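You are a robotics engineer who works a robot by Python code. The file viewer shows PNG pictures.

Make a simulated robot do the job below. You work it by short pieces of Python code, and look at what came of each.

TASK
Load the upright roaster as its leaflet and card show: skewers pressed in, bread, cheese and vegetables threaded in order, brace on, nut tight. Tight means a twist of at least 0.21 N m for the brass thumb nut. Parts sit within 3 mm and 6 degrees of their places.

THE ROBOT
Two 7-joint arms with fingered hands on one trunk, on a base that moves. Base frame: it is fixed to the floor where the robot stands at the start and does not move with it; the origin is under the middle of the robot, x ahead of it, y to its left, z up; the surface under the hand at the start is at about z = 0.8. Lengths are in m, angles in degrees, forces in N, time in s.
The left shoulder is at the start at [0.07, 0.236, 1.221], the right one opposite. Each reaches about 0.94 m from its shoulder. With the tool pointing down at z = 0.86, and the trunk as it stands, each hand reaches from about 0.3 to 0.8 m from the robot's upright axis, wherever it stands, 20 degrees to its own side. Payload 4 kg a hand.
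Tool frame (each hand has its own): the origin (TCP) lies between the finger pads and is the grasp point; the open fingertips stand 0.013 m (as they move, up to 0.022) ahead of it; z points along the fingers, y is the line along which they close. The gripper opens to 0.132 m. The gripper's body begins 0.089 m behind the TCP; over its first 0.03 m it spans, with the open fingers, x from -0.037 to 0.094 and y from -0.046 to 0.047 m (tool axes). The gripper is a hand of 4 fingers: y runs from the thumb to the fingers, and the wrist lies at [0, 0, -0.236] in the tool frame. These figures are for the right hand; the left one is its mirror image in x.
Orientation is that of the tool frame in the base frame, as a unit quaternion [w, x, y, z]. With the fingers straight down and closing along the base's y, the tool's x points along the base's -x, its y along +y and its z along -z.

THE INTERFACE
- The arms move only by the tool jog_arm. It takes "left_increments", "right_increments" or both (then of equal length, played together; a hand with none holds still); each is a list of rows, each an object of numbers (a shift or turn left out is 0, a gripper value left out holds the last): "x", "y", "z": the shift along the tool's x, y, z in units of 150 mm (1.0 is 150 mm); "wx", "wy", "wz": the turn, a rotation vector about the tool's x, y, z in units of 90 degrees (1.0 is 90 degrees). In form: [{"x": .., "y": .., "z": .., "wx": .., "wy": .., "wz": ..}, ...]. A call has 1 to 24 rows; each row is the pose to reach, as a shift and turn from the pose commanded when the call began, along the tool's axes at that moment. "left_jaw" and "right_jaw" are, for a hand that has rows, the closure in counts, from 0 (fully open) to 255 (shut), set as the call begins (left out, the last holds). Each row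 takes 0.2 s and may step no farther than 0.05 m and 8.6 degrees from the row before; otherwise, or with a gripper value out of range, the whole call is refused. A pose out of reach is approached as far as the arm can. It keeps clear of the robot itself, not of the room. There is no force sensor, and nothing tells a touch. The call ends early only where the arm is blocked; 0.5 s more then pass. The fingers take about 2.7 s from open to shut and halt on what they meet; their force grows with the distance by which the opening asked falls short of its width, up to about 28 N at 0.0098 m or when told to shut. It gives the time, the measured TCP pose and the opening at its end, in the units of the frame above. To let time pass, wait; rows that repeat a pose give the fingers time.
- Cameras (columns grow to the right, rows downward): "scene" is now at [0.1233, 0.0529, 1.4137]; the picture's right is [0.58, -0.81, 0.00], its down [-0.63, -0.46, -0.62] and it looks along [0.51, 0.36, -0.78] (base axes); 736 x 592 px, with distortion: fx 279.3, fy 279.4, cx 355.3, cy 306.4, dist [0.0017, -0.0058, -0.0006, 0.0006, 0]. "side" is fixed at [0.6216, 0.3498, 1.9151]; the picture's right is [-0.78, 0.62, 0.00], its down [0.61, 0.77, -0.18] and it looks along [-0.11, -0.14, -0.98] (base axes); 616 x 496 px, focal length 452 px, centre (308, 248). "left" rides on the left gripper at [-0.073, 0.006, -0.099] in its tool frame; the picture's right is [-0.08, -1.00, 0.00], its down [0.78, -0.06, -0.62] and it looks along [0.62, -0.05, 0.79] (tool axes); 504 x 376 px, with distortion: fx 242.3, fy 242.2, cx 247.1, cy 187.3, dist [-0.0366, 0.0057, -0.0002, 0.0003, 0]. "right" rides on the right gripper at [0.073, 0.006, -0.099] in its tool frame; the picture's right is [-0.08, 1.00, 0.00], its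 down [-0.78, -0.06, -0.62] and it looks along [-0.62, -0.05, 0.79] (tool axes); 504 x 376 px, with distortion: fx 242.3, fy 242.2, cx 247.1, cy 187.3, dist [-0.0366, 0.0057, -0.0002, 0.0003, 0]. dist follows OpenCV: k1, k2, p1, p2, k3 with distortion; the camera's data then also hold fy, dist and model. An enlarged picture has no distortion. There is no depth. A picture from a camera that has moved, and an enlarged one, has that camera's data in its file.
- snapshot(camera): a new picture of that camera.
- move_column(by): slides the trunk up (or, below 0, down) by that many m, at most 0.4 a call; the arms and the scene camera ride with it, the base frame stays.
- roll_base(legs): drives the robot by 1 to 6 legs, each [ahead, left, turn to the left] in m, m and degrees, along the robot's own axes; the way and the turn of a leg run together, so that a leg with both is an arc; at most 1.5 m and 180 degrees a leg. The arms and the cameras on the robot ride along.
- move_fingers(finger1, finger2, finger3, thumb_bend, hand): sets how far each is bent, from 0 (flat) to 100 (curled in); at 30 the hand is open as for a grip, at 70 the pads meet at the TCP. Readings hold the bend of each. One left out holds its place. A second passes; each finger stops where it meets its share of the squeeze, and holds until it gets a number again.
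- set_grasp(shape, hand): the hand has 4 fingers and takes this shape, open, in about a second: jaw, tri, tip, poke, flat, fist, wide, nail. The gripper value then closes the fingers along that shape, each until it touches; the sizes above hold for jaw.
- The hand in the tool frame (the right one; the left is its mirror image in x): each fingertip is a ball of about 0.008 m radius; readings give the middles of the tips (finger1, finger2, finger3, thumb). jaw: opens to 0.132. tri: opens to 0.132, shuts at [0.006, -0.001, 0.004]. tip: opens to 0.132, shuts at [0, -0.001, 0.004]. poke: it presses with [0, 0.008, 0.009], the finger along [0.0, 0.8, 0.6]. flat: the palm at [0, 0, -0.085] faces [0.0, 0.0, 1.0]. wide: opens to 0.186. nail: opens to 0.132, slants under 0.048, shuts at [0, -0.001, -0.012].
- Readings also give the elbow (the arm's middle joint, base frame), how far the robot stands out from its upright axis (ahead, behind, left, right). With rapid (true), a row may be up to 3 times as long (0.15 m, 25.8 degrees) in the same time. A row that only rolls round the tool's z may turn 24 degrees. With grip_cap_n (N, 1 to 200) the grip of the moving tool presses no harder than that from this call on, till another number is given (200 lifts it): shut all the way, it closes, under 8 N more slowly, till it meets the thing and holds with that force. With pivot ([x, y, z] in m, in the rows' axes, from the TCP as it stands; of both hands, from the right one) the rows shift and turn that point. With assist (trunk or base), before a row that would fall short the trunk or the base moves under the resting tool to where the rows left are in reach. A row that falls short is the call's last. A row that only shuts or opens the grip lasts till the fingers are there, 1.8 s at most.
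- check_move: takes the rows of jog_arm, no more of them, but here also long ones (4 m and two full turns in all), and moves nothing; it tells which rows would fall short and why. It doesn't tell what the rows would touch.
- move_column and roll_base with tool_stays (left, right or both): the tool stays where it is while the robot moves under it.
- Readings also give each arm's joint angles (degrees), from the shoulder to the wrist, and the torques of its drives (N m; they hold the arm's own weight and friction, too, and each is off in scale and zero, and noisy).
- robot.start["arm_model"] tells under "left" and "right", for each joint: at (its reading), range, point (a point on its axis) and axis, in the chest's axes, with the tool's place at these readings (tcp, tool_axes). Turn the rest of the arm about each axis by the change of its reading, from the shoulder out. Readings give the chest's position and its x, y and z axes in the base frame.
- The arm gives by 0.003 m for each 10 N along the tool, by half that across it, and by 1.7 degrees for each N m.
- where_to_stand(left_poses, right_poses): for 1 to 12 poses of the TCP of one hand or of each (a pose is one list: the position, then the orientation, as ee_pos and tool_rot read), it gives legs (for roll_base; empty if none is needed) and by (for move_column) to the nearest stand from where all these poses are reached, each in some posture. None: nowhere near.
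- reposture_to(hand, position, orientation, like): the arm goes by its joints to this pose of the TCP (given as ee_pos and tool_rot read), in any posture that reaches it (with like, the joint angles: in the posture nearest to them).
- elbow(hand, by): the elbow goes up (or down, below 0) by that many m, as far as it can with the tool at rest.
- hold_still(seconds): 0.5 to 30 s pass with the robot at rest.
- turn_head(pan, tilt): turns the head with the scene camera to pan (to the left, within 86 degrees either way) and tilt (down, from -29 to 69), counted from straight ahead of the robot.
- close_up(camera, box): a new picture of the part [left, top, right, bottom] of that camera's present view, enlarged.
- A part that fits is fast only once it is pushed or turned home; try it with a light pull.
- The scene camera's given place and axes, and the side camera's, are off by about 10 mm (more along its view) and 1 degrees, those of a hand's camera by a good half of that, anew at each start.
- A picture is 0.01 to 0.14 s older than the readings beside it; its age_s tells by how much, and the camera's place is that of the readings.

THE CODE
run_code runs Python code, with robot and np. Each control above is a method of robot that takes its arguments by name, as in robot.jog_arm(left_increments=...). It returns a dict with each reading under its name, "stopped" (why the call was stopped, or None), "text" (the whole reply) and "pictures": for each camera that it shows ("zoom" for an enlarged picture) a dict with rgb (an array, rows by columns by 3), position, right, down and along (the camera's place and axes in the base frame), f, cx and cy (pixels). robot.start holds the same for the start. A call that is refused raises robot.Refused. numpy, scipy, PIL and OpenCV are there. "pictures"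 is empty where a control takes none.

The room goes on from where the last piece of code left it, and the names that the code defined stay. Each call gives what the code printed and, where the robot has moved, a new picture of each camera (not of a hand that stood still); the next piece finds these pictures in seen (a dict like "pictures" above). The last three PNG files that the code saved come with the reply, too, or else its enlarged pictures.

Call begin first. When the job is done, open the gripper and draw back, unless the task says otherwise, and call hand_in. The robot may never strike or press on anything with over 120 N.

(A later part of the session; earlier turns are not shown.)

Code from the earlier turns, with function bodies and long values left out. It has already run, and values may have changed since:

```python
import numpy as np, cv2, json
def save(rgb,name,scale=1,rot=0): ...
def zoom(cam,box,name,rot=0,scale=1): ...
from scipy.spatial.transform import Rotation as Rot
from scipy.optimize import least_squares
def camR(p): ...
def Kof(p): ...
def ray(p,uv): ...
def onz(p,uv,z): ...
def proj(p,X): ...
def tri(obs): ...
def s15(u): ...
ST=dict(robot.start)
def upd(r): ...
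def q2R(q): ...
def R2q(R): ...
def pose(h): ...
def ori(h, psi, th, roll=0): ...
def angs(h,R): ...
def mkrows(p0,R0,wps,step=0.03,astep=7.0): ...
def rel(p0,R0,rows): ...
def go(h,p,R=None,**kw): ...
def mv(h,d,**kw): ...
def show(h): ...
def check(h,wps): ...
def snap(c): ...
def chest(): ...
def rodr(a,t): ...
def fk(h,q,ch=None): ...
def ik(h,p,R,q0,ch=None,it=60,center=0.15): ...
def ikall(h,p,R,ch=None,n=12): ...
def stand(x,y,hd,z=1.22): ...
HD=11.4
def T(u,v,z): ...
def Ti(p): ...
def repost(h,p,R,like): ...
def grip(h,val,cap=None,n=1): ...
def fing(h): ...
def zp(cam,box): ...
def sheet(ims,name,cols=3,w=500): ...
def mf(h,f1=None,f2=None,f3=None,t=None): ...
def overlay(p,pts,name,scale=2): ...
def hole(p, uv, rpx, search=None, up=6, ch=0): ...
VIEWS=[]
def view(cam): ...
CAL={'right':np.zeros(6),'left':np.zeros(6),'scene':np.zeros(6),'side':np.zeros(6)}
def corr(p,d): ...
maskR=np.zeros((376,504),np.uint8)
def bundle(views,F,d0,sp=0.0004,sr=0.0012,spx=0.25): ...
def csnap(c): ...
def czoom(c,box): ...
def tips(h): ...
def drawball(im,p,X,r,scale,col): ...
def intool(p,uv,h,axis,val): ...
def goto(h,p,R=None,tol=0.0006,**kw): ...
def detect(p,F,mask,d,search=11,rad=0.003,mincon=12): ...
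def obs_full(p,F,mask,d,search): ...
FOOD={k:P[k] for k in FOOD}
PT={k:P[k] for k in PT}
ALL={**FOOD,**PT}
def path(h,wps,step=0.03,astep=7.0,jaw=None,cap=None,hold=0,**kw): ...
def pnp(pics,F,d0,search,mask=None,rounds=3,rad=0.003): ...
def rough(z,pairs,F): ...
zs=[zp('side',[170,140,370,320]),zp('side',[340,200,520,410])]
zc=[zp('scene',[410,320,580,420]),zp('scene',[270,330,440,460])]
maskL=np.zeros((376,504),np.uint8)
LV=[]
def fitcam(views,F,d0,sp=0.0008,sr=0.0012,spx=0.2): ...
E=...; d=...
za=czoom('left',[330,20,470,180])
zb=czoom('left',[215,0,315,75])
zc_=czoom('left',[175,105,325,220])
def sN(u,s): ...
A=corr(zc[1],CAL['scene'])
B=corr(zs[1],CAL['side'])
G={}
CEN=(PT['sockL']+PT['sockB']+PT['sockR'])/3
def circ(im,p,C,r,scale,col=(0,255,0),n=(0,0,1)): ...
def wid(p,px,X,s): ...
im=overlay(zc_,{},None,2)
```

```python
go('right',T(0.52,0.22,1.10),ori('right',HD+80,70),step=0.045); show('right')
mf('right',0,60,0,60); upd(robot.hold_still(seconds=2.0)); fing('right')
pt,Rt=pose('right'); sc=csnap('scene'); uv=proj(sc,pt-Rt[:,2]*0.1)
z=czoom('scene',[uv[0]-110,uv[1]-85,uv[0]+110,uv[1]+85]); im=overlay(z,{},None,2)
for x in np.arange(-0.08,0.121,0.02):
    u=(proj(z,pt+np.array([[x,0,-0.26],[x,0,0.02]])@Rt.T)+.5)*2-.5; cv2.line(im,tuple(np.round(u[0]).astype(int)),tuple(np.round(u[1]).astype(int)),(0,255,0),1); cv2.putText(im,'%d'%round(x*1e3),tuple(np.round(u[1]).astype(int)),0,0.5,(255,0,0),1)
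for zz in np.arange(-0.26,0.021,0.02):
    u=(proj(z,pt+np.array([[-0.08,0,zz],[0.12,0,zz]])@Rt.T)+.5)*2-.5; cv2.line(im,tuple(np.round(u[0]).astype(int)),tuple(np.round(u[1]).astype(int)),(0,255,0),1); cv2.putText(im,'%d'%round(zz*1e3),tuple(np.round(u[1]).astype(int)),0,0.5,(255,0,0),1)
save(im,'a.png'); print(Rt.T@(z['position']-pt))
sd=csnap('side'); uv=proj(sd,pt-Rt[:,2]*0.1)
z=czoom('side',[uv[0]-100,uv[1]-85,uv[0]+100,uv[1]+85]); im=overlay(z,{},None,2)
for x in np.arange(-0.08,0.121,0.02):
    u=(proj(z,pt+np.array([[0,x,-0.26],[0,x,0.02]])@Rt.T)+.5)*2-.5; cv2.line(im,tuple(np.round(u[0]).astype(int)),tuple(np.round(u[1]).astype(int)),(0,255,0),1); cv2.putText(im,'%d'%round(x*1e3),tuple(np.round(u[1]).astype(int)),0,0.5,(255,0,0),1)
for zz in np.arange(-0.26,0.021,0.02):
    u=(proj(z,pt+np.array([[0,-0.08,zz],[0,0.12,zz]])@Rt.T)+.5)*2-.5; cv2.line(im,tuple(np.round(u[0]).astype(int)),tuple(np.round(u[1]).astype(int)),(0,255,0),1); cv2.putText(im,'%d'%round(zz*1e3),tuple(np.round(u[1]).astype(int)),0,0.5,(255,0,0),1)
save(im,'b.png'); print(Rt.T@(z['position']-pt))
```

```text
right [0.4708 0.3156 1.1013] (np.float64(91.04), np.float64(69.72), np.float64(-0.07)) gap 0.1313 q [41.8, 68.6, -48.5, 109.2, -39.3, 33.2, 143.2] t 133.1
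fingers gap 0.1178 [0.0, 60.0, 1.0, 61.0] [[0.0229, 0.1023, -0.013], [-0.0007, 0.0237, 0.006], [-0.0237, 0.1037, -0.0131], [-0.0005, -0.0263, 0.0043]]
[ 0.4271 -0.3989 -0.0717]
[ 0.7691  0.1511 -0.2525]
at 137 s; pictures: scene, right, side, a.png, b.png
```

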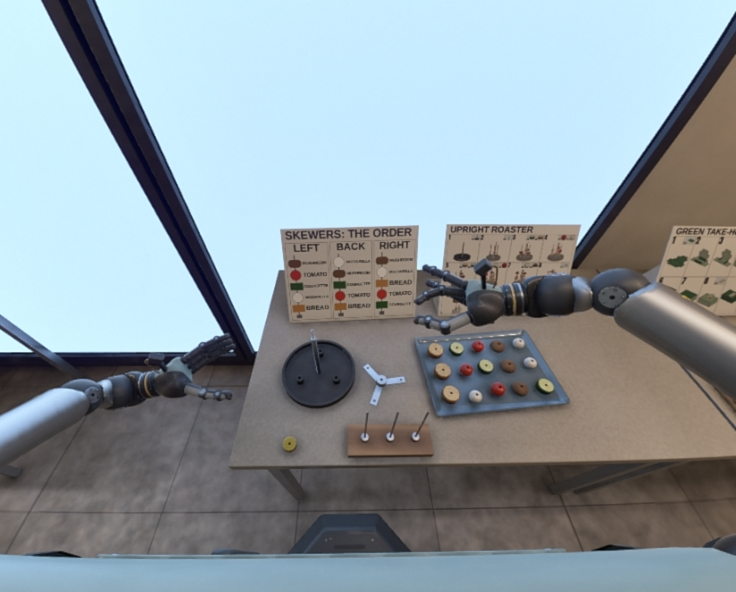

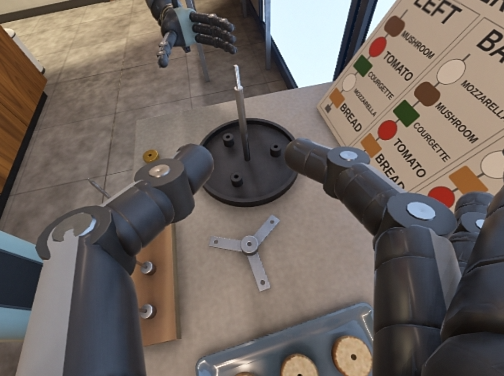

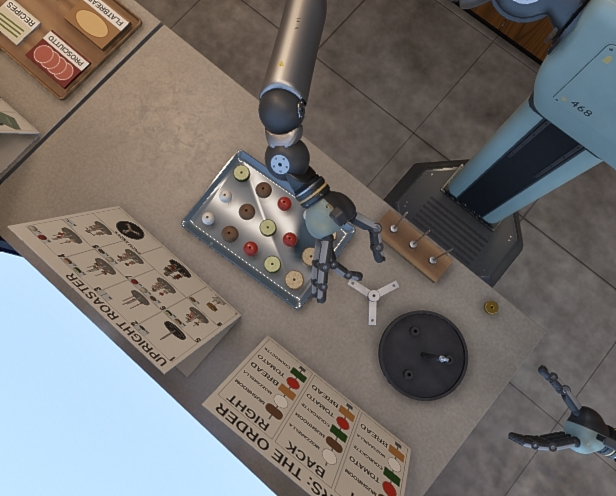

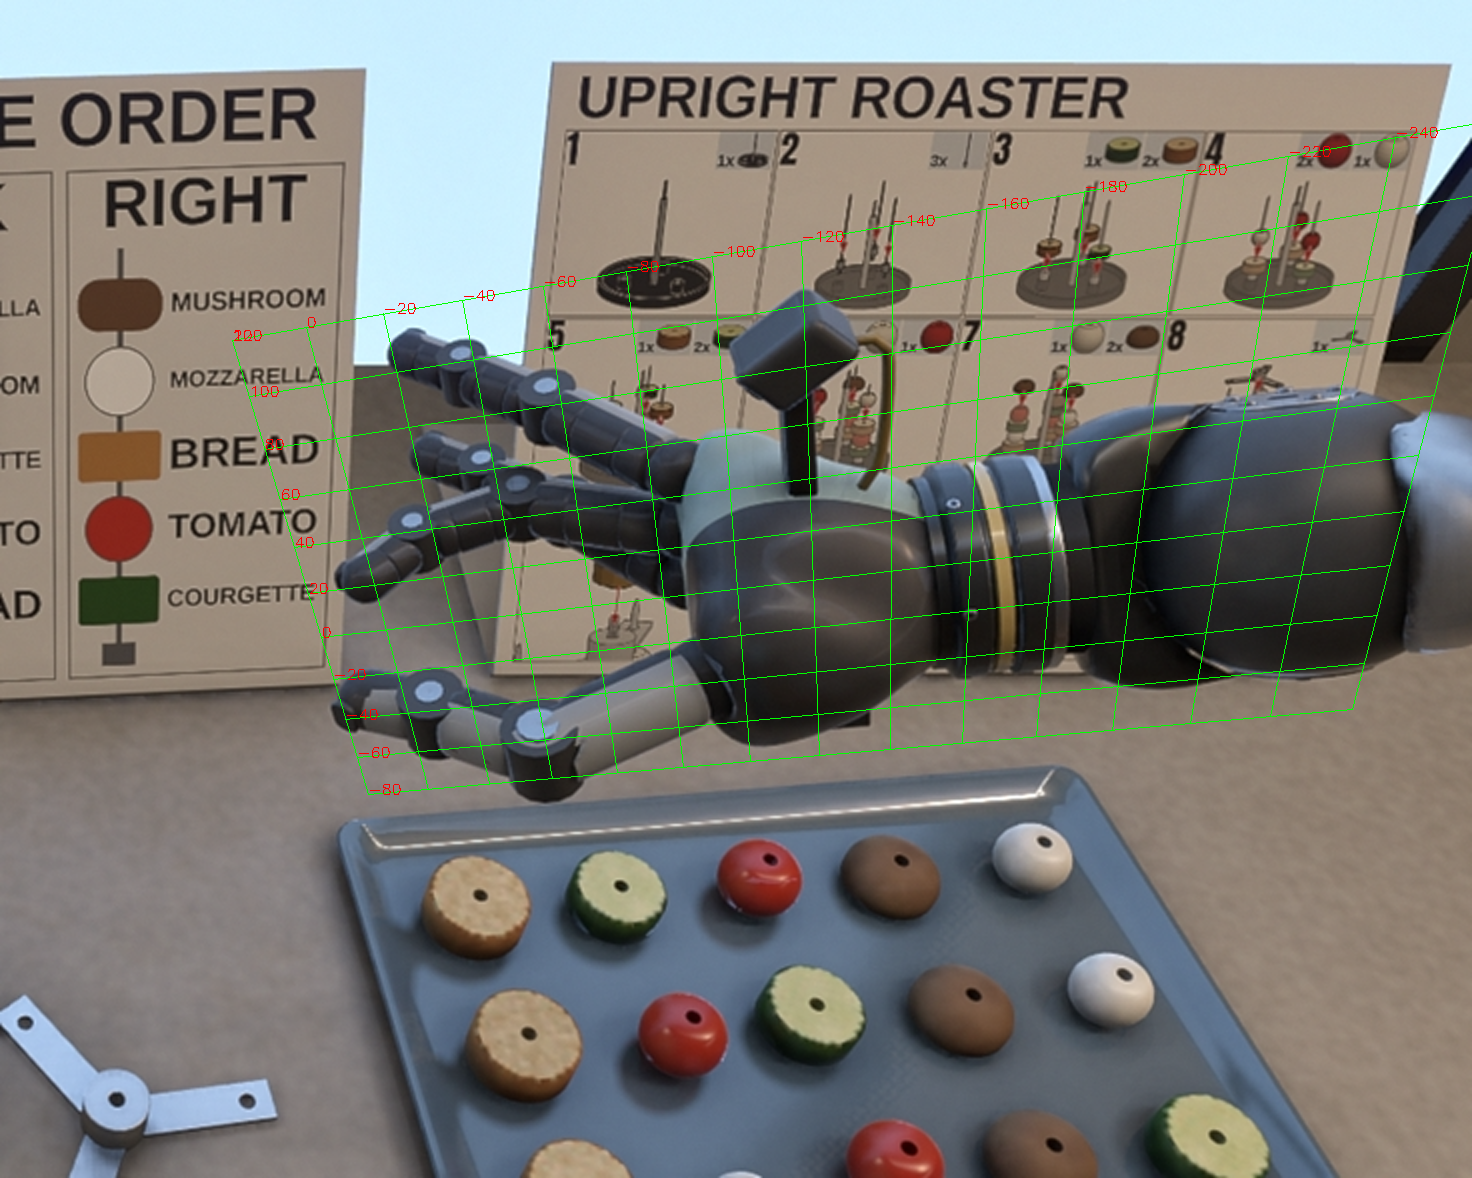

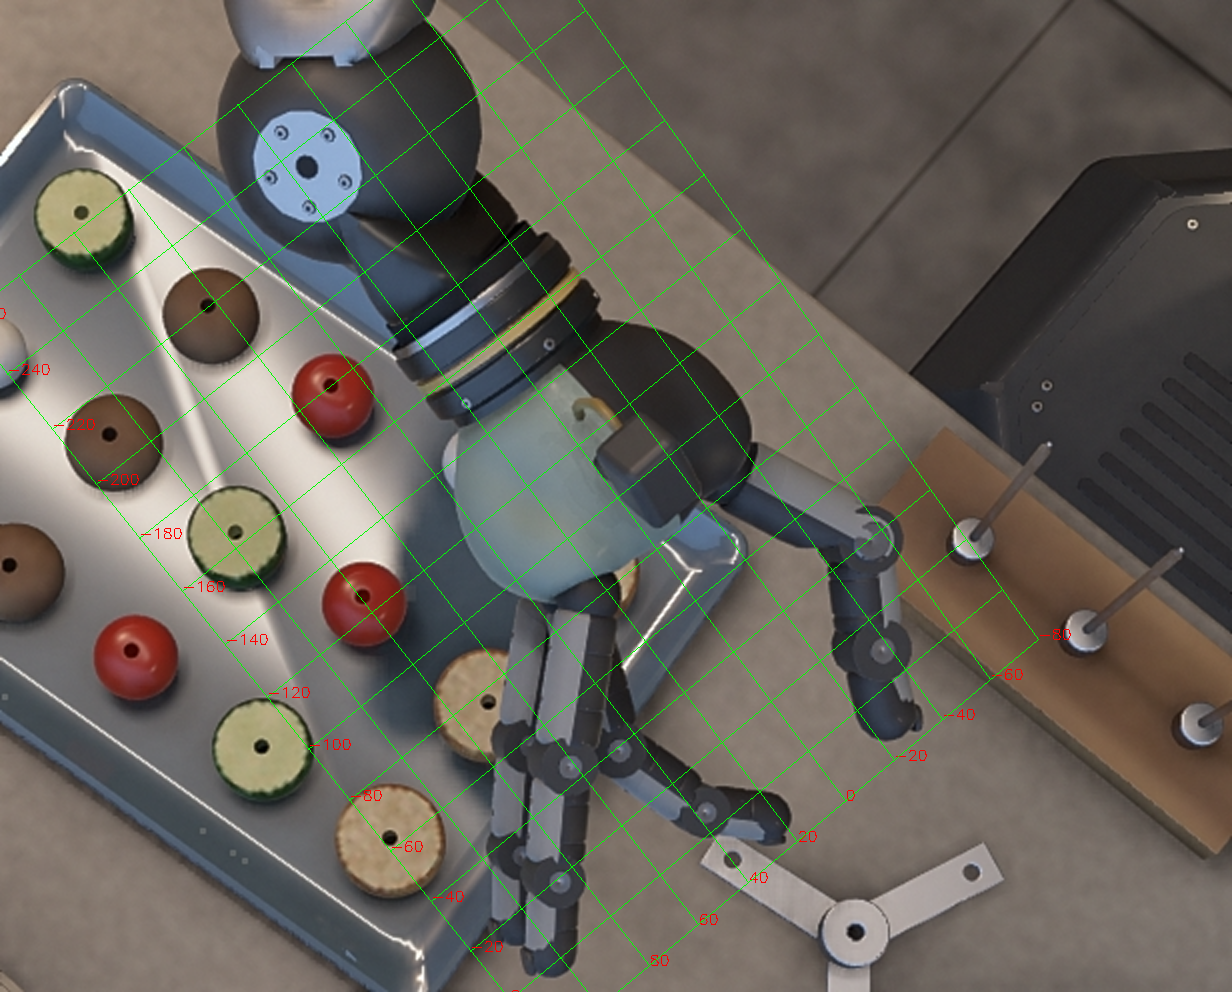

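```python
BN=[0,30,55,60,70,100]
FJ=np.array([[(0.066,-0.057),(0.089,-0.033),(0.103,-0.013)],[(0.06,-0.05),(0.071,-0.018),(0.074,0.005)],[(0.0514,-0.0455),(0.0444,-0.0127),(0.0325,0.005)],[(0.047,-0.044),(0.038,-0.011),(0.024,0.005)],[(0.037,-0.041),(0.024,-0.010),(0.008,0.005)],[(0.028,-0.04),(-0.003,-0.03),(-0.022,-0.044)]])
TJ=np.array([[(-0.07,-0.06),(-0.09,-0.035),(-0.103,-0.013)],[(-0.07,-0.055),(-0.073,-0.02),(-0.0758,0.003)],[(-0.058,-0.047),(-0.045,-0.016),(-0.035,0.004)],[(-0.055,-0.044),(-0.04,-0.014),(-0.0265,0.004)],[(-0.047,-0.04),(-0.027,-0.012),(-0.010,0.004)],[(-0.03,-0.04),(0.0,-0.03),(0.02,-0.044)]])
def handsph(h,b):
    S=[];N=[]
    for i,(x,J,base,rr) in enumerate([(0.023,FJ,(0.028,-0.093),(0.011,0.012,0.0105,0.008)),(0,FJ,(0.028,-0.093),(0.011,0.012,0.0105,0.008)),(-0.023,FJ,(0.028,-0.093),(0.011,0.012,0.0105,0.008)),(0,TJ,(-0.033,-0.092),(0.013,0.014,0.012,0.009))]):
        j=[np.array(base)]+[np.array([np.interp(b[i],BN,J[:,k,c]) for c in (0,1)]) for k in range(3)]
        for k in range(3):
            for t in np.linspace(0,1,4)[1:]:
                q=j[k]+(j[k+1]-j[k])*t; S.append([x,q[0],q[1],rr[k]+(rr[k+1]-rr[k])*t]); N.append('f1 f2 f3 th'.split()[i]+'_%d'%k)
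    for x in(-0.014,0.014):
        for y in(-0.02,0.02): S.append([x,y,-0.116,0.03]);N.append('palm')
    for s,n in [([-0.047,0.005,-0.12,0.02],'block'),([0,0,-0.17,0.037],'ring'),([0,0,-0.236,0.055],'wrist'),([0.078,0.005,-0.113,0.02],'cam'),([0.052,0.003,-0.115,0.009],'campost')]: S.append(s);N.append(n)
    S=np.array(S)
    if h=='left': S[:,0]*=-1
    return S,N
def sdcyl(P,c,r,z0,z1,rin=None):
    rho=np.hypot(P[:,0]-c[0],P[:,1]-c[1]); a=rho-r if rin is None else np.maximum(rho-r,rin-rho); b=np.maximum(z0-P[:,2],P[:,2]-z1)
    return np.hypot(np.maximum(a,0),np.maximum(b,0))+np.minimum(np.maximum(a,b),0)
def sdbox(P,lo,hi,ang=HD):
    Q=P@Rot.from_euler('z',ang,degrees=True).as_matrix(); q=np.maximum(np.array(lo)-Q,Q-np.array(hi)); return np.linalg.norm(np.maximum(q,0),axis=1)+np.minimum(q.max(1),0)
DIM=dict(b=(0.022,0.020),c=(0.020,0.018),t=(0.0165,0.030),m=(0.0145,0.026),u=(0.019,0.020))
OB={}
OB['table']=lambda P: sdbox(P,(0.305,-1,0.75),(0.87,0.655,0.80))
OB['rim']=lambda P: sdcyl(P,CEN,0.104,0.8,0.82,0.095)
OB['floor']=lambda P: sdcyl(P,CEN,0.1,0.8,0.808)
OB['post']=lambda P: sdcyl(P,CEN,0.006,0.8,1.006)
for k in 'LBR': OB['sock'+k]=lambda P,k=k: sdcyl(P,PT['sock'+k],0.011,0.8,0.828)
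OB['rack']=lambda P: sdbox(P,(0.324,0.172,0.8),(0.394,0.372,0.822))
for i in '123': OB['sk'+i]=lambda P,i=i: np.minimum(sdcyl(P,G['col'+i],0.0085,0.8,0.838),sdcyl(P,G['col'+i],0.0023,0.8,0.988))
OB['brace']=lambda P: np.minimum(sdcyl(P,PT['hub'],0.014,0.8,0.82),sdcyl(P,PT['hub'],0.068,0.8,0.803))
OB['nut']=lambda P: sdcyl(P,PT['nut'],0.016,0.8,0.817)
sdv=csnap('side'); TC=[onz(sdv,uv,0.815) for uv in [(241,149),(356,231),(299,311),(180,224)]]; TA=np.degrees(np.arctan2(*(TC[2]-TC[1]+TC[3]-TC[0])[1::-1])); Rtr=Rot.from_euler('z',TA,degrees=True).as_matrix(); TQ=np.array(TC)@Rtr; print('tray',TA,TQ,[Ti(c) for c in TC])
tlo,thi=TQ.min(0),TQ.max(0)
OB['trayrim']=lambda P: np.maximum(sdbox(P,(tlo[0],tlo[1],0.8),(thi[0],thi[1],0.816),TA),-sdbox(P,(tlo[0]+0.02,tlo[1]+0.02,0.7),(thi[0]-0.02,thi[1]-0.02,0.9),TA))
OB['tray']=lambda P: sdbox(P,(tlo[0],tlo[1],0.8),(thi[0],thi[1],0.804),TA)
def foodob(k,c,top):
    r,hh=DIM[k[0]]
    if k[0] in 'tm': return lambda P: np.maximum(np.linalg.norm(P-np.r_[c[:2],top-hh/2],axis=1)-r,sdcyl(P,c,r,top-hh,top))
    return lambda P: sdcyl(P,c,r,top-hh,top)
for k in FOOD: OB[k]=foodob(k,FOOD[k],FOOD[k][2])
scv=csnap('scene')
for uv in [(289,322),(417,318),(440,316),(562,315)]: print('card foot',Ti(onz(scv,uv,0.8)))
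def cards(P):
    Q=P@Rot.from_euler('z',HD,degrees=True).as_matrix(); n=np.array([-0.9,0,0.436]); d=(Q-[0.725,0,0.8])@n
    return np.maximum.reduce([d,Q[:,2]-1.08,Q[:,1]-0.59,-0.35-Q[:,1]])
OB['cards']=cards
def clear(h,p,R,b,skip=(),top=3):
    S,N=handsph(h,b); P=p+S[:,:3]@R.T; out=[]
    for k,f in OB.items():
        if k in skip: continue
        dd=f(P)-S[:,3]; i=dd.argmin(); out.append((round(float(dd[i])*1e3,1),k,N[i]))
    return sorted(out)[:top]
PINCH=np.array([0,-0.001,0.0045])
def tcp_for(X,R): return np.array(X)-R@PINCH
bo=(0,61,0,61)
for i,h,hs in [('3','right',(0,20,40)),('2','right',(20,40,55)),('1','left',(-20,-35,-50))]:
    for a in hs:
        R=ori(h,HD+a,48); p=tcp_for(np.r_[G['col'+i][:2],0.8315],R); q,e,m,P=ik(h,p,R,ST[h+'_joint angles'])
        print(i,a,clear(h,p,R,bo,['sk%d'%j for j in range(int(i),4)]),np.round(q),round(e,3))
for k,h,hs in [('B','right',(90,105)),('R','right',(45,60,75)),('L','left',(-45,-60,-75))]:
    for a in hs:
        R=ori(h,HD+a,48); p=tcp_for(np.r_[PT['sock'+k][:2],0.8375],R); q,e,m,P=ik(h,p,R,ST[h+'_joint angles'])
        print(k,a,clear(h,p,R,bo,['sock'+k]),np.round(q),round(e,3))
```

```text
tray 15.512888319223979 [[ 0.4236 -0.2488  0.815 ]
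 [ 0.4271  0.1143  0.815 ]
 [ 0.6688  0.1164  0.815 ]
 [ 0.6701 -0.2509  0.815 ]] [array([ 0.4403, -0.2178,  0.815 ]), array([0.4178, 0.1446, 0.815 ]), array([0.6587, 0.164 , 0.815 ]), array([ 0.6864, -0.2022,  0.815 ])]
card foot [0.7398 0.5663 0.8   ]
card foot [0.7506 0.134  0.8   ]
card foot [0.7582 0.0534 0.8   ]
card foot [ 0.7559 -0.372   0.8   ]
3 0 [(0.8, 'rack', 'th_2'), (6.9, 'sk2', 'th_1'), (18.1, 'table', 'f3_2')] [-26.  33. -53. 127.  58. -38.  92.] 0.0
3 20 [(0.8, 'rack', 'th_2'), (18.1, 'table', 'f3_2'), (18.7, 'sk2', 'th_2')] [-12.  57. -64. 129.  38. -37. 116.] 0.0
3 40 [(0.8, 'rack', 'th_2'), (8.3, 'trayrim', 'f3_2'), (17.6, 'tray', 'f3_2')] [ -6.  68. -60. 127.  11. -24. 127.] 0.0
2 20 [(0.4, 'rack', 'f3_2'), (18.1, 'table', 'f3_2'), (18.4, 'sk1', 'th_2')] [-13.  44. -64. 127.  43. -40. 102.] 0.0
2 40 [(0.4, 'rack', 'f3_2'), (18.1, 'table', 'f3_2'), (23.1, 'trayrim', 'f3_2')] [ -7.  57. -59. 127.  11. -32. 120.] 0.0
2 55 [(0.8, 'rack', 'th_2'), (18.1, 'table', 'f3_2'), (33.2, 'sk1', 'th_2')] [ -1.  61. -55. 124.  -9. -22. 125.] 0.0
1 -20 [(0.8, 'rack', 'th_2'), (18.1, 'table', 'f3_2'), (49.6, 'nut', 'f3_2')] [-19.  13. -61. 116.  51. -38.  75.] 0.0
1 -35 [(0.8, 'rack', 'th_2'), (18.1, 'table', 'f3_2'), (41.2, 'rim', 'f1_2')] [-14.  25. -59. 120.  28. -44.  89.] 0.0
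1 -50 [(0.8, 'rack', 'th_2'), (18.1, 'table', 'f3_2'), (19.7, 'rim', 'f3_2')] [-10.  32. -50. 121.  -3. -42. 105.] 0.0
B 90 [(6.8, 'post', 'th_1'), (13.7, 'rim', 'f2_2'), (19.8, 'cards', 'f3_2')] [ 55.  11. -69.  49. -55.  11. 112.] 0.0
B 105 [(13.7, 'rim', 'f2_2'), (16.4, 'cards', 'f3_2'), (16.4, 'post', 'th_1')] [  68.   -1. -106.   27.  -45.   48.  116.] 0.0
R 45 [(-22.0, 'sk2', 'wrist'), (8.1, 'sk1', 'wrist'), (16.4, 'sk3', 'wrist')] [  6.  21. -39. 104. -25. -42. 118.] 0.0
R 60 [(17.8, 'sk2', 'wrist'), (20.8, 'floor', 'th_2'), (20.8, 'rim', 'th_1')] [ 16.  25. -41.  99. -41. -30. 124.] 0.0
R 75 [(13.7, 'rim', 'f3_2'), (20.8, 'floor', 'th_2'), (24.1, 'table', 'f3_2')] [ 29.  29. -51.  90. -49. -15. 124.] 0.0
L -45 [(18.8, 'rim', 'f2_1'), (20.8, 'floor', 'th_2'), (24.1, 'table', 'f3_2')] [ -1.  40. -24. 108. -36. -25. 128.] 0.0
L -60 [(20.8, 'floor', 'th_2'), (21.1, 'rim', 'th_1'), (24.1, 'table', 'f3_2')] [ 12.  48. -36. 101. -42. -10. 128.] 0.0
L -75 [(14.7, 'rim', 'f3_2'), (20.8, 'floor', 'th_2'), (24.1, 'table', 'f3_2')] [ 29.  50. -52.  92. -47.   5. 122.] 0.0
at 137 s; pictures: none, as the robot has not moved
```

```python
def pathclear(h,wps,b,skip=(),held=None):
    p0,R0=pose(h); best=[]; q=np.array(ST[h+'_joint angles']); emax=0; mm=999; ez=9
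    for i,(p,R) in enumerate(mkrows(p0,R0,wps,0.01,3)):
        c=clear(h,p,R,b,skip,1)[0]; best.append(c+(i,))
        if held is not None:
            P=p+held[:,:3]@R.T
            for k,f in OB.items():
                if k not in skip: best.append((round(float((f(P)-held[:,3]).min())*1e3,1),k,'held',i))
        if i%3==0:
            q,e,m,PP=ik(h,p,R,q,it=25,center=0.05); emax=max(emax,e); mm=min(mm,m); ez=min(ez,PP[3][2])
    seen_=set(); out=[]
    for c in sorted(best):
        if c[1] not in seen_: seen_.add(c[1]); out.append(c)
    print('clear',out[:4],'ikerr',round(emax,4),'margin',round(mm),'elbow z',round(ez,3)); return out[0][0],emax
h='right'; R=ori(h,HD+22,48); pg=tcp_for(np.r_[G['col3'][:2],0.833],R)
pre=pg-R[:,2]*0.03
wps=[(T(0.42,0.08,1.06),ori(h,HD+45,55)),(T(0.36,0.12,0.93),ori(h,HD+30,52)),(pg-R[:,2]*0.06,R),(pre,R)]
c,e=pathclear(h,wps,bo)
print(check(h,wps))
```

```text
clear [(19.8, 'sk3', 'f2_2', 46)] ikerr 0.0 margin 3 elbow z 1.155
every row is in reach
right fingertips at the last pose, as now bent (base frame): [[0.351, 0.18, 0.88], [0.306, 0.245, 0.85], [0.325, 0.163, 0.846], [0.277, 0.286, 0.852]]
at 137 s; pictures: scene, side
```

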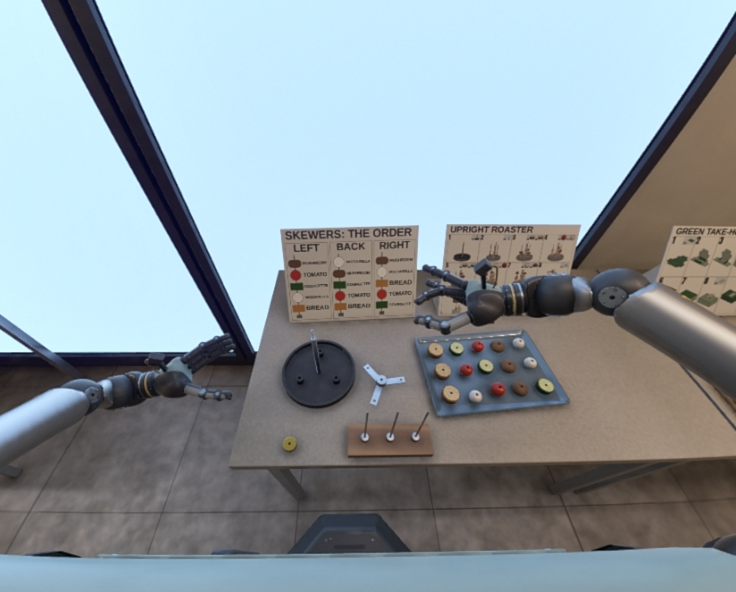

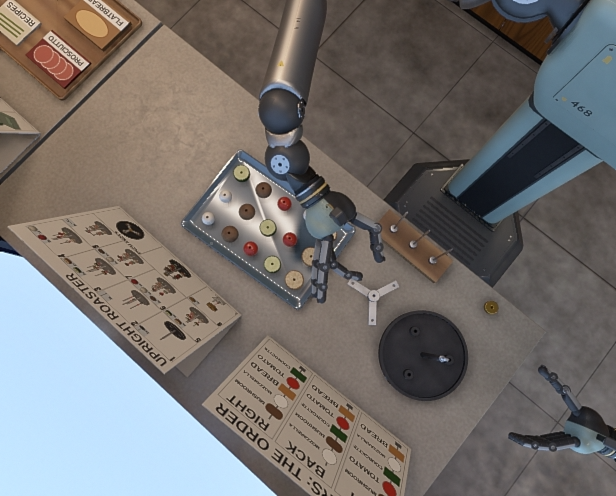

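```python
ok=path(h,wps[:3],step=0.035); show(h)
if ok: goto(h,pre,R,step=0.015); show(h); print('err',(pose(h)[0]-pre)*1e3)
def zat(cam,X,half):
    # zoom around a 3D point; half = half width in m at that point
    p=LASTCAM(cam); uv=proj(p,X); dep=(X-p['position'])@p['along']; W,H={'scene':(736,592),'side':(616,496)}.get(cam,(504,376))
    w=max(half*p['f']/dep,W/12); hh=w*H/W
    x0=np.clip(uv[0]-w,0,W-2*w); y0=np.clip(uv[1]-hh,0,H-2*hh)
    return czoom(cam,[x0,y0,x0+2*w,y0+2*hh])
_c={}
def LASTCAM(cam):
    key=(cam,ST['time_s'])
    if key not in _c: _c[key]=csnap(cam)
    return _c[key]
def drawtips(im,z,h,s,idx=(1,3)):
    t=tips(h)
    for i in idx: drawball(im,z,t[i],0.009 if i==3 else 0.008,s,(255,255,0))
z=zat('right',G['col3']+[0,0,0.01],0.04); im=overlay(z,{'c':G['col3']},None,2); circ(im,z,np.r_[G['col3'][:2],0.838],0.0085,2); drawtips(im,z,h,2); save(im,'a.png')
```

```text
right [0.2726 0.2488 0.8737] (np.float64(33.56), np.float64(47.9), np.float64(-0.24)) gap 0.1178 q [0.1, 68.1, -87.0, 137.7, 50.7, -33.5, 114.0] t 140.3
right [0.2881 0.2638 0.8565] (np.float64(33.73), np.float64(47.74), np.float64(-0.08)) gap 0.1178 q [2.5, 64.5, -85.4, 133.7, 46.7, -35.9, 117.1] t 142.3
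err [-0.5316  0.0124  0.415 ]
at 142 s; pictures: scene, right, side, a.png
```

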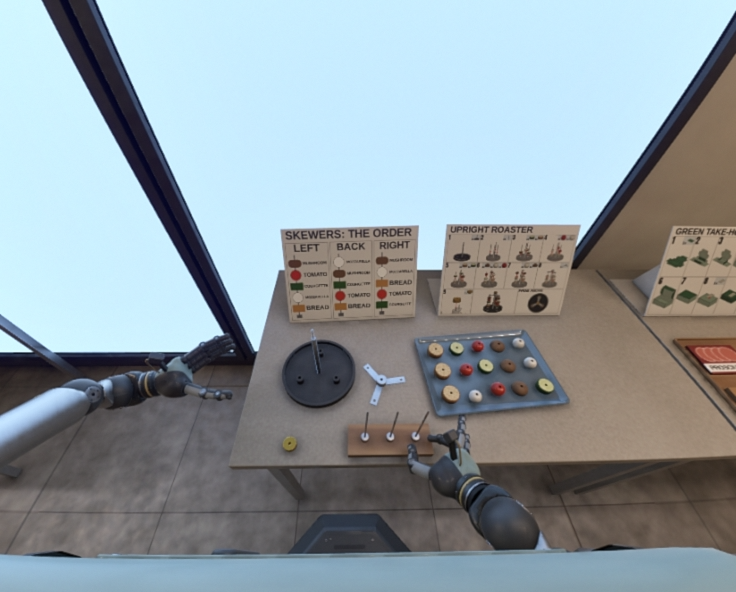

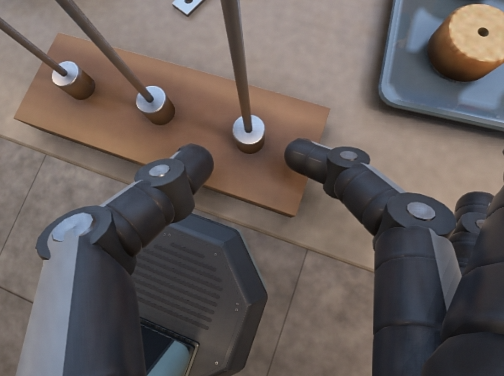

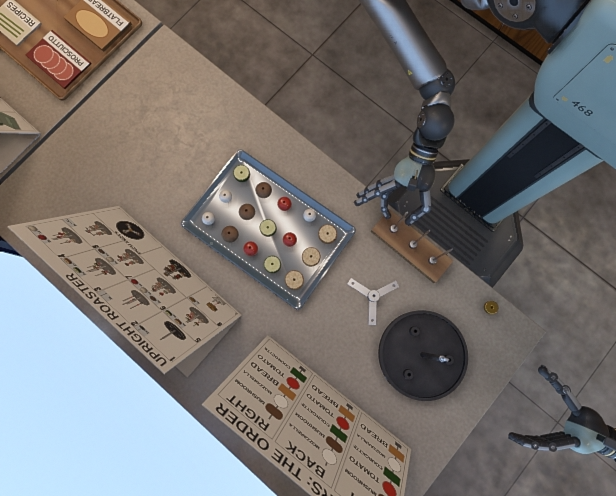

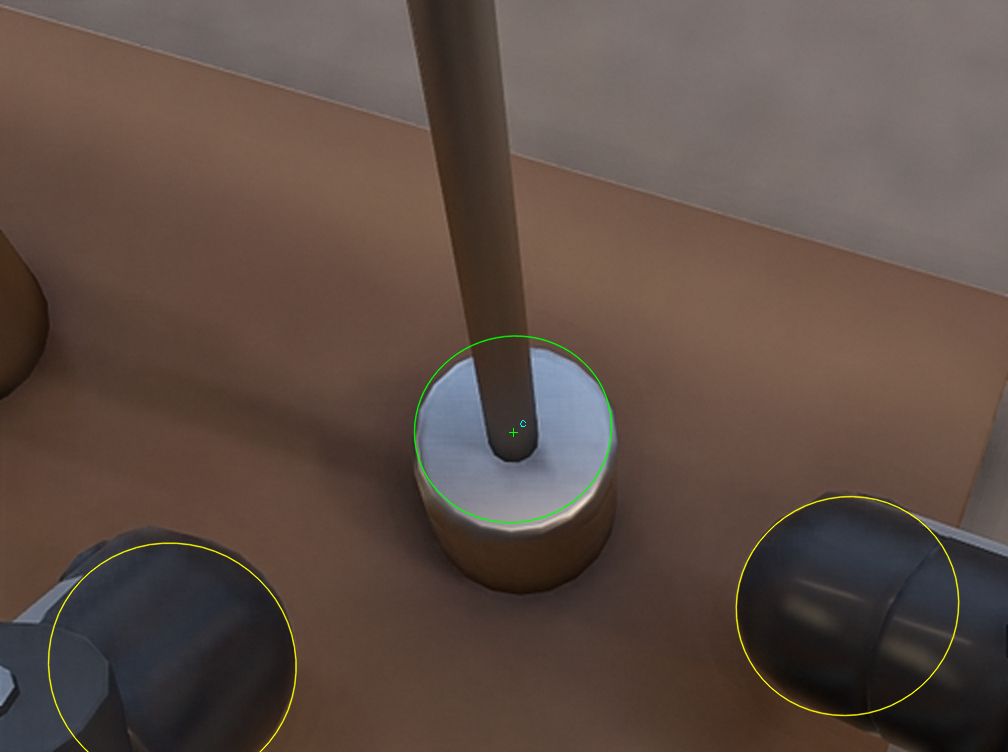

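```python
c3=onz(z,sN((515,440),2),0.838); print(Ti(c3))
pg=tcp_for(np.r_[c3[:2],0.8335],R)
goto(h,pg+[0,0,0.004],R,step=0.01); goto(h,pg,R,step=0.005,tol=0.0008); show(h); print('err',(pose(h)[0]-pg)*1e3)
mf(h,None,64,None,64); fing(h)
z=zat('right',c3,0.035); im=overlay(z,{'c':c3},None,2); circ(im,z,c3,0.009,2); drawtips(im,z,h,2); save(im,'a.png')
z2=zat('left',c3,0.04); im=overlay(z2,{'c':c3},None,2); circ(im,z2,c3,0.009,2); drawtips(im,z2,h,2); save(im,'b.png')
```

```text
[0.3575 0.2115 0.838 ]
right [0.3067 0.2756 0.8371] (np.float64(33.19), np.float64(48.14), np.float64(0.06)) gap 0.1178 q [5.9, 61.5, -85.4, 129.6, 44.1, -37.3, 120.2] t 145.4
err [0.2937 0.319  0.5889]
fingers gap 0.1109 [0.0, 64.0, 1.0, 65.0] [[0.0233, 0.1041, -0.0133], [-0.0001, 0.0182, 0.0045], [-0.0237, 0.1037, -0.0131], [0.0001, -0.019, 0.0043]]
at 146 s; pictures: scene, right, side, a.png, b.png
```

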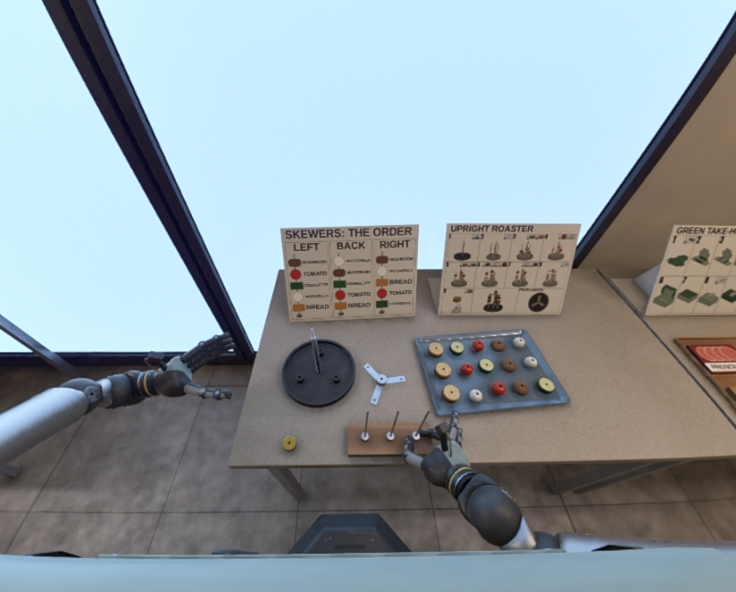

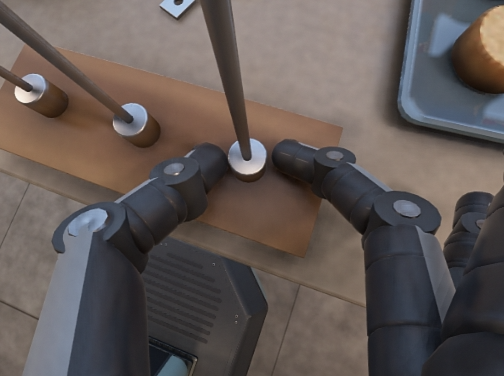

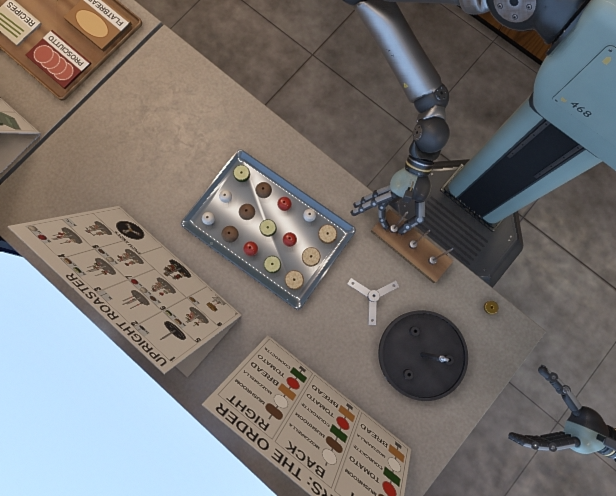

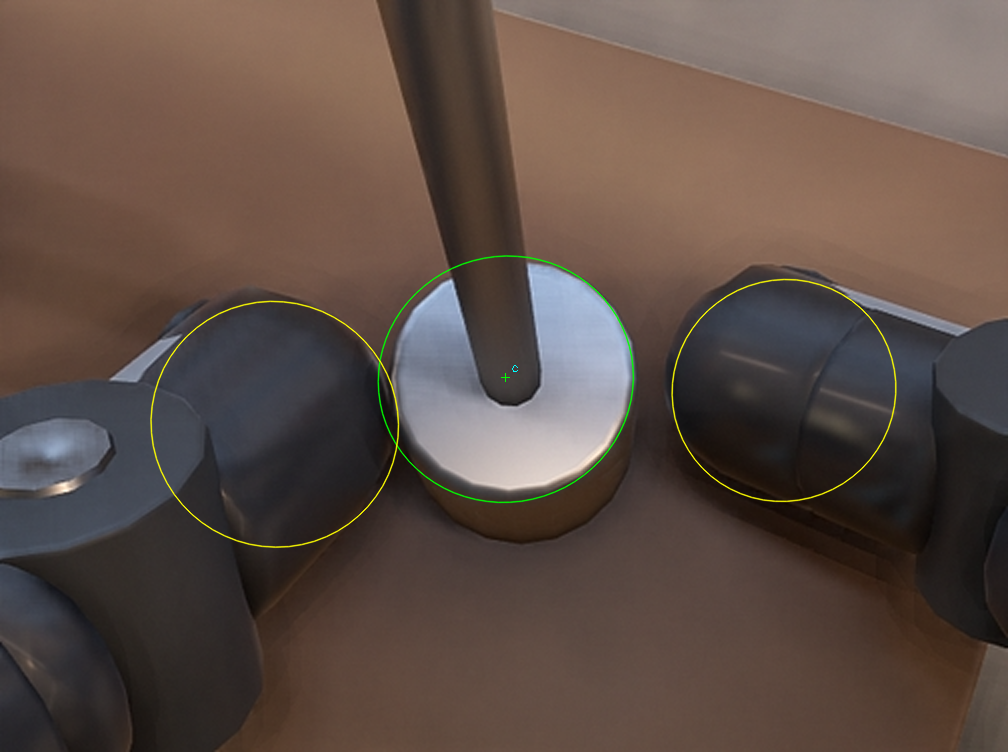

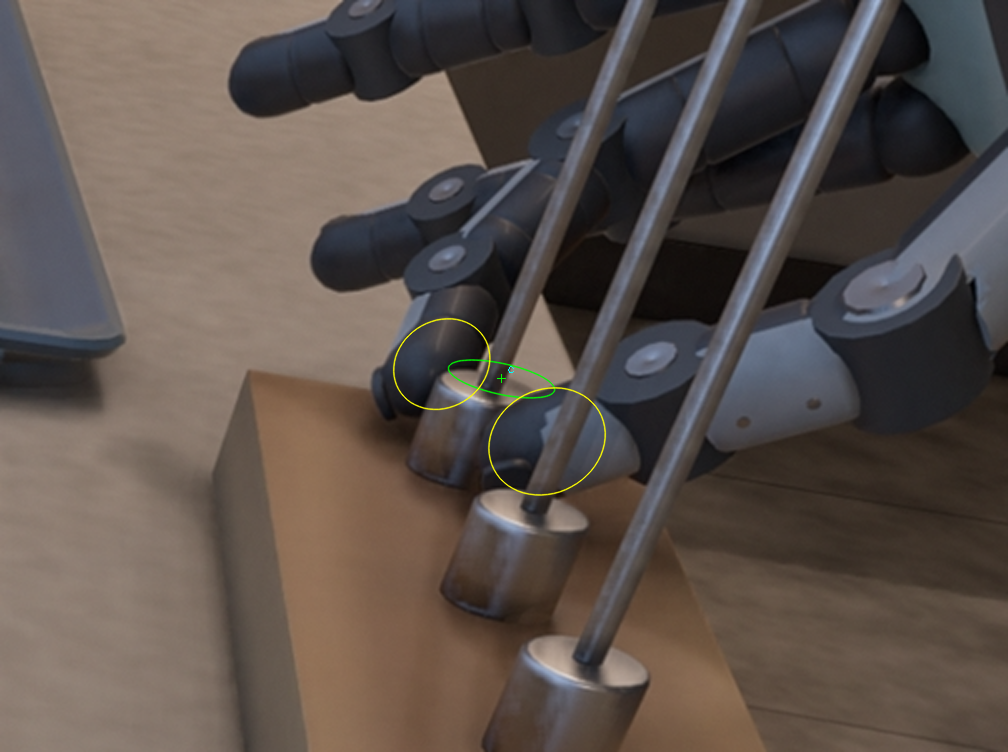

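```python
pt,Rt=pose(h); mv(h,-Rt[:,1]*0.0007+np.array([0,0,-0.0008]))
r=mf(h,None,78,None,78); fing(h); upd(robot.hold_still(seconds=1.0)); fing(h); show(h)
print([l for l in r['text'].split('\n') if not l.startswith(('left_','right_','chest','head','trunk','robot','stands'))])
z=zat('right',c3,0.035); save(z['rgb'],'a.png',2)
z2=zat('left',c3+[0,0,0.07],0.12); save(z2['rgb'],'b.png',2)
```

```text
fingers gap 0.1023 [0.0, 63.0, 1.0, 68.0] [[0.0233, 0.1041, -0.0133], [-0.0002, 0.0177, 0.0064], [-0.0237, 0.1037, -0.0131], [-0.0004, -0.0097, 0.0014]]
fingers gap 0.1023 [0.0, 63.0, 1.0, 68.0] [[0.0233, 0.1041, -0.0133], [-0.0002, 0.0177, 0.0064], [-0.0237, 0.1037, -0.0131], [-0.0004, -0.0097, 0.0014]]
right [0.3069 0.2775 0.8357] (np.float64(33.51), np.float64(47.97), np.float64(-0.11)) gap 0.1023 q [6.0, 61.6, -85.3, 129.4, 43.3, -37.2, 120.6] t 149.5
['time_s: 148.5']
at 150 s; pictures: scene, right, left, side, a.png, b.png
```

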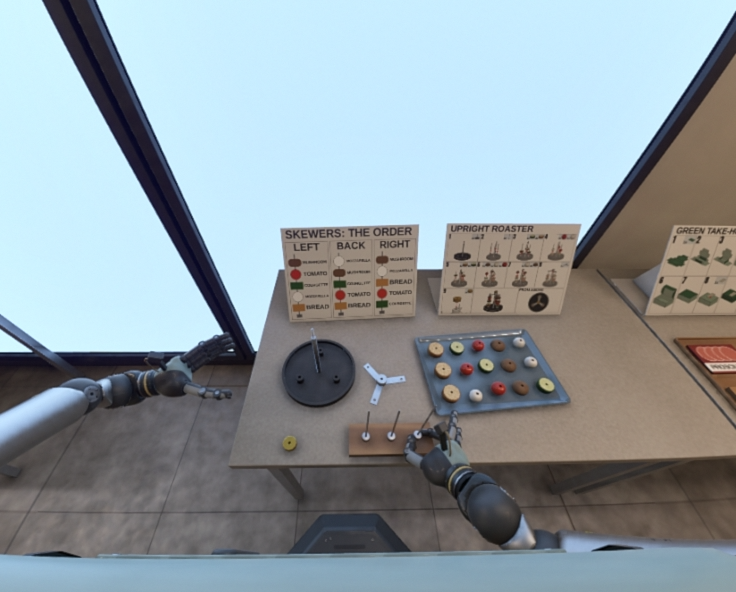

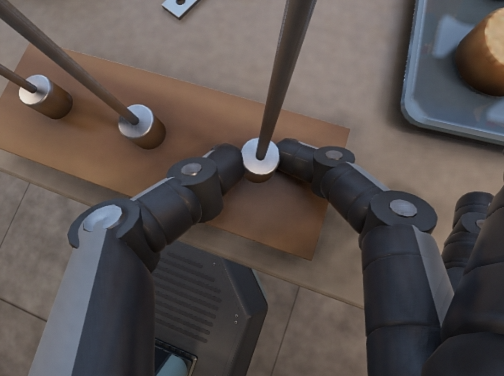

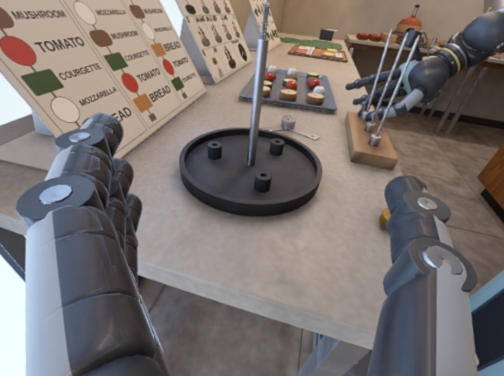

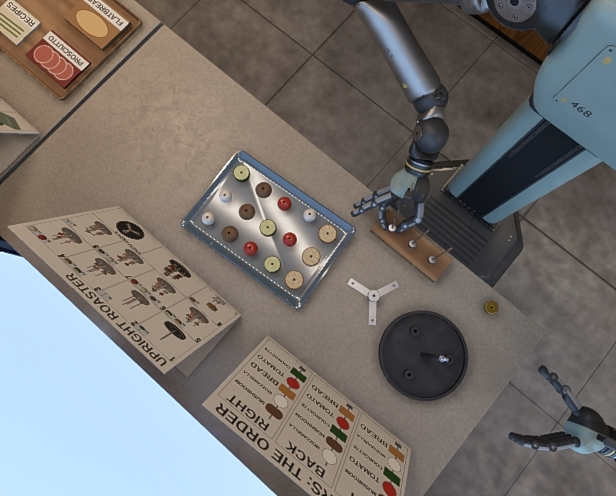

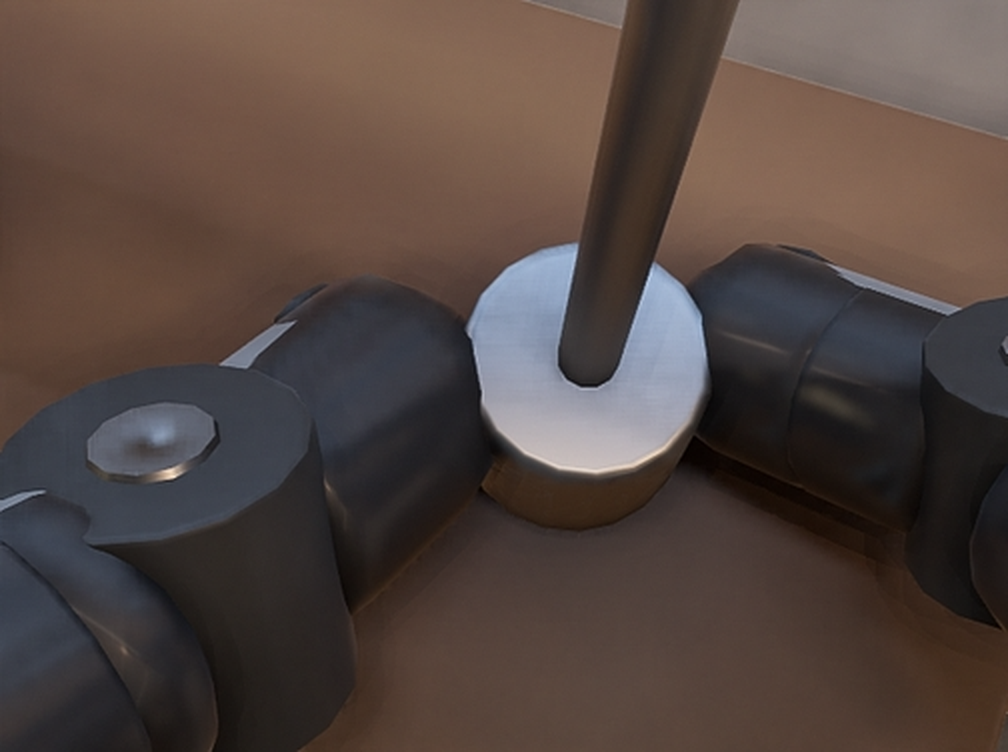

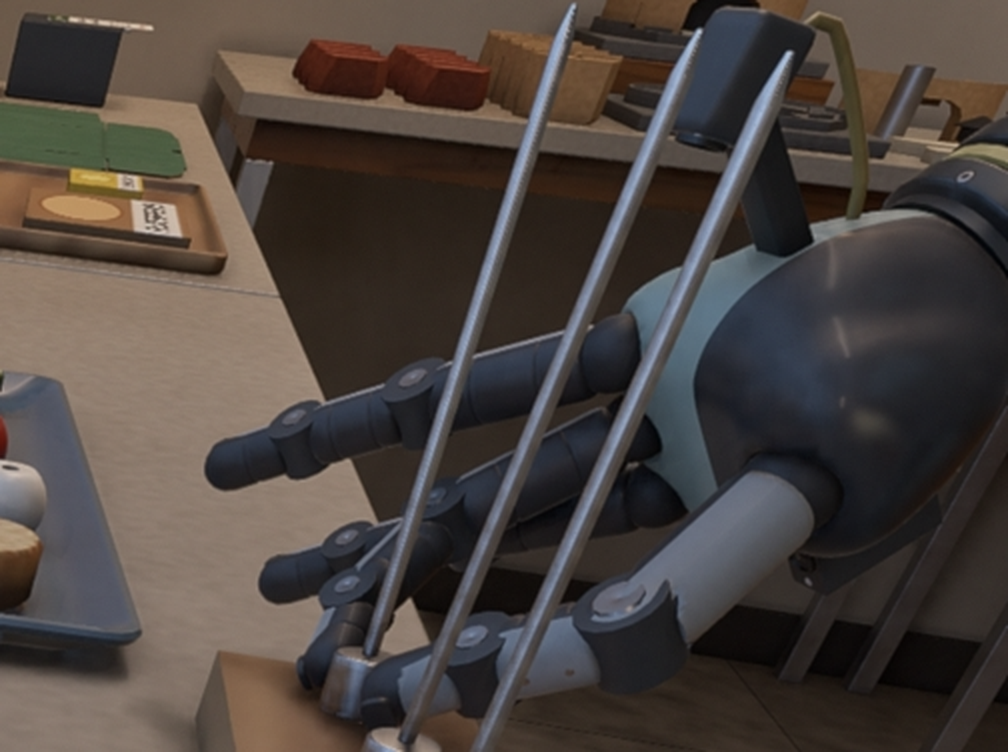

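```python
for f,t in [(70,69),(66,66),(63,63),(61,61)]:
    mf(h,None,f,None,t); fing(h)
upd(robot.hold_still(seconds=0.5))
z=zat('right',c3,0.05); im=overlay(z,{'c':c3},None,2); circ(im,z,c3,0.009,2); save(im,'a.png')
z2=zat('side',G['col2'],0.13); overlay(z2,G,'b.png',1.5)
z3=zat('scene',G['col2']+[0,0,0.05],0.13); overlay(z3,G,'c.png',1.5); show(h)
```

```text
fingers gap 0.1058 [0.0, 64.0, 1.0, 69.0] [[0.0233, 0.1041, -0.0133], [0.0006, 0.0178, 0.0084], [-0.0237, 0.1037, -0.0131], [-0.0004, -0.0137, 0.0049]]
fingers gap 0.1059 [0.0, 64.0, 1.0, 70.0] [[0.0233, 0.1041, -0.0133], [-0.0001, 0.0174, 0.0076], [-0.0237, 0.1037, -0.0131], [-0.0001, -0.0148, 0.006]]
fingers gap 0.1083 [0.0, 63.0, 1.0, 69.0] [[0.0233, 0.1041, -0.0133], [-0.0001, 0.0174, 0.0076], [-0.0237, 0.1037, -0.0131], [0.0002, -0.0165, 0.0061]]
fingers gap 0.1182 [0.0, 66.0, 1.0, 60.0] [[0.0233, 0.1041, -0.0133], [0.0005, 0.0126, 0.0051], [-0.0237, 0.1037, -0.0131], [0.0006, -0.0254, 0.0039]]
right [0.3063 0.2762 0.8362] (np.float64(33.56), np.float64(47.93), np.float64(0.04)) gap 0.1175 q [6.0, 61.7, -85.4, 129.5, 43.4, -37.1, 120.7] t 155.4
at 155 s; pictures: scene, right, side, a.png, b.png, c.png
```

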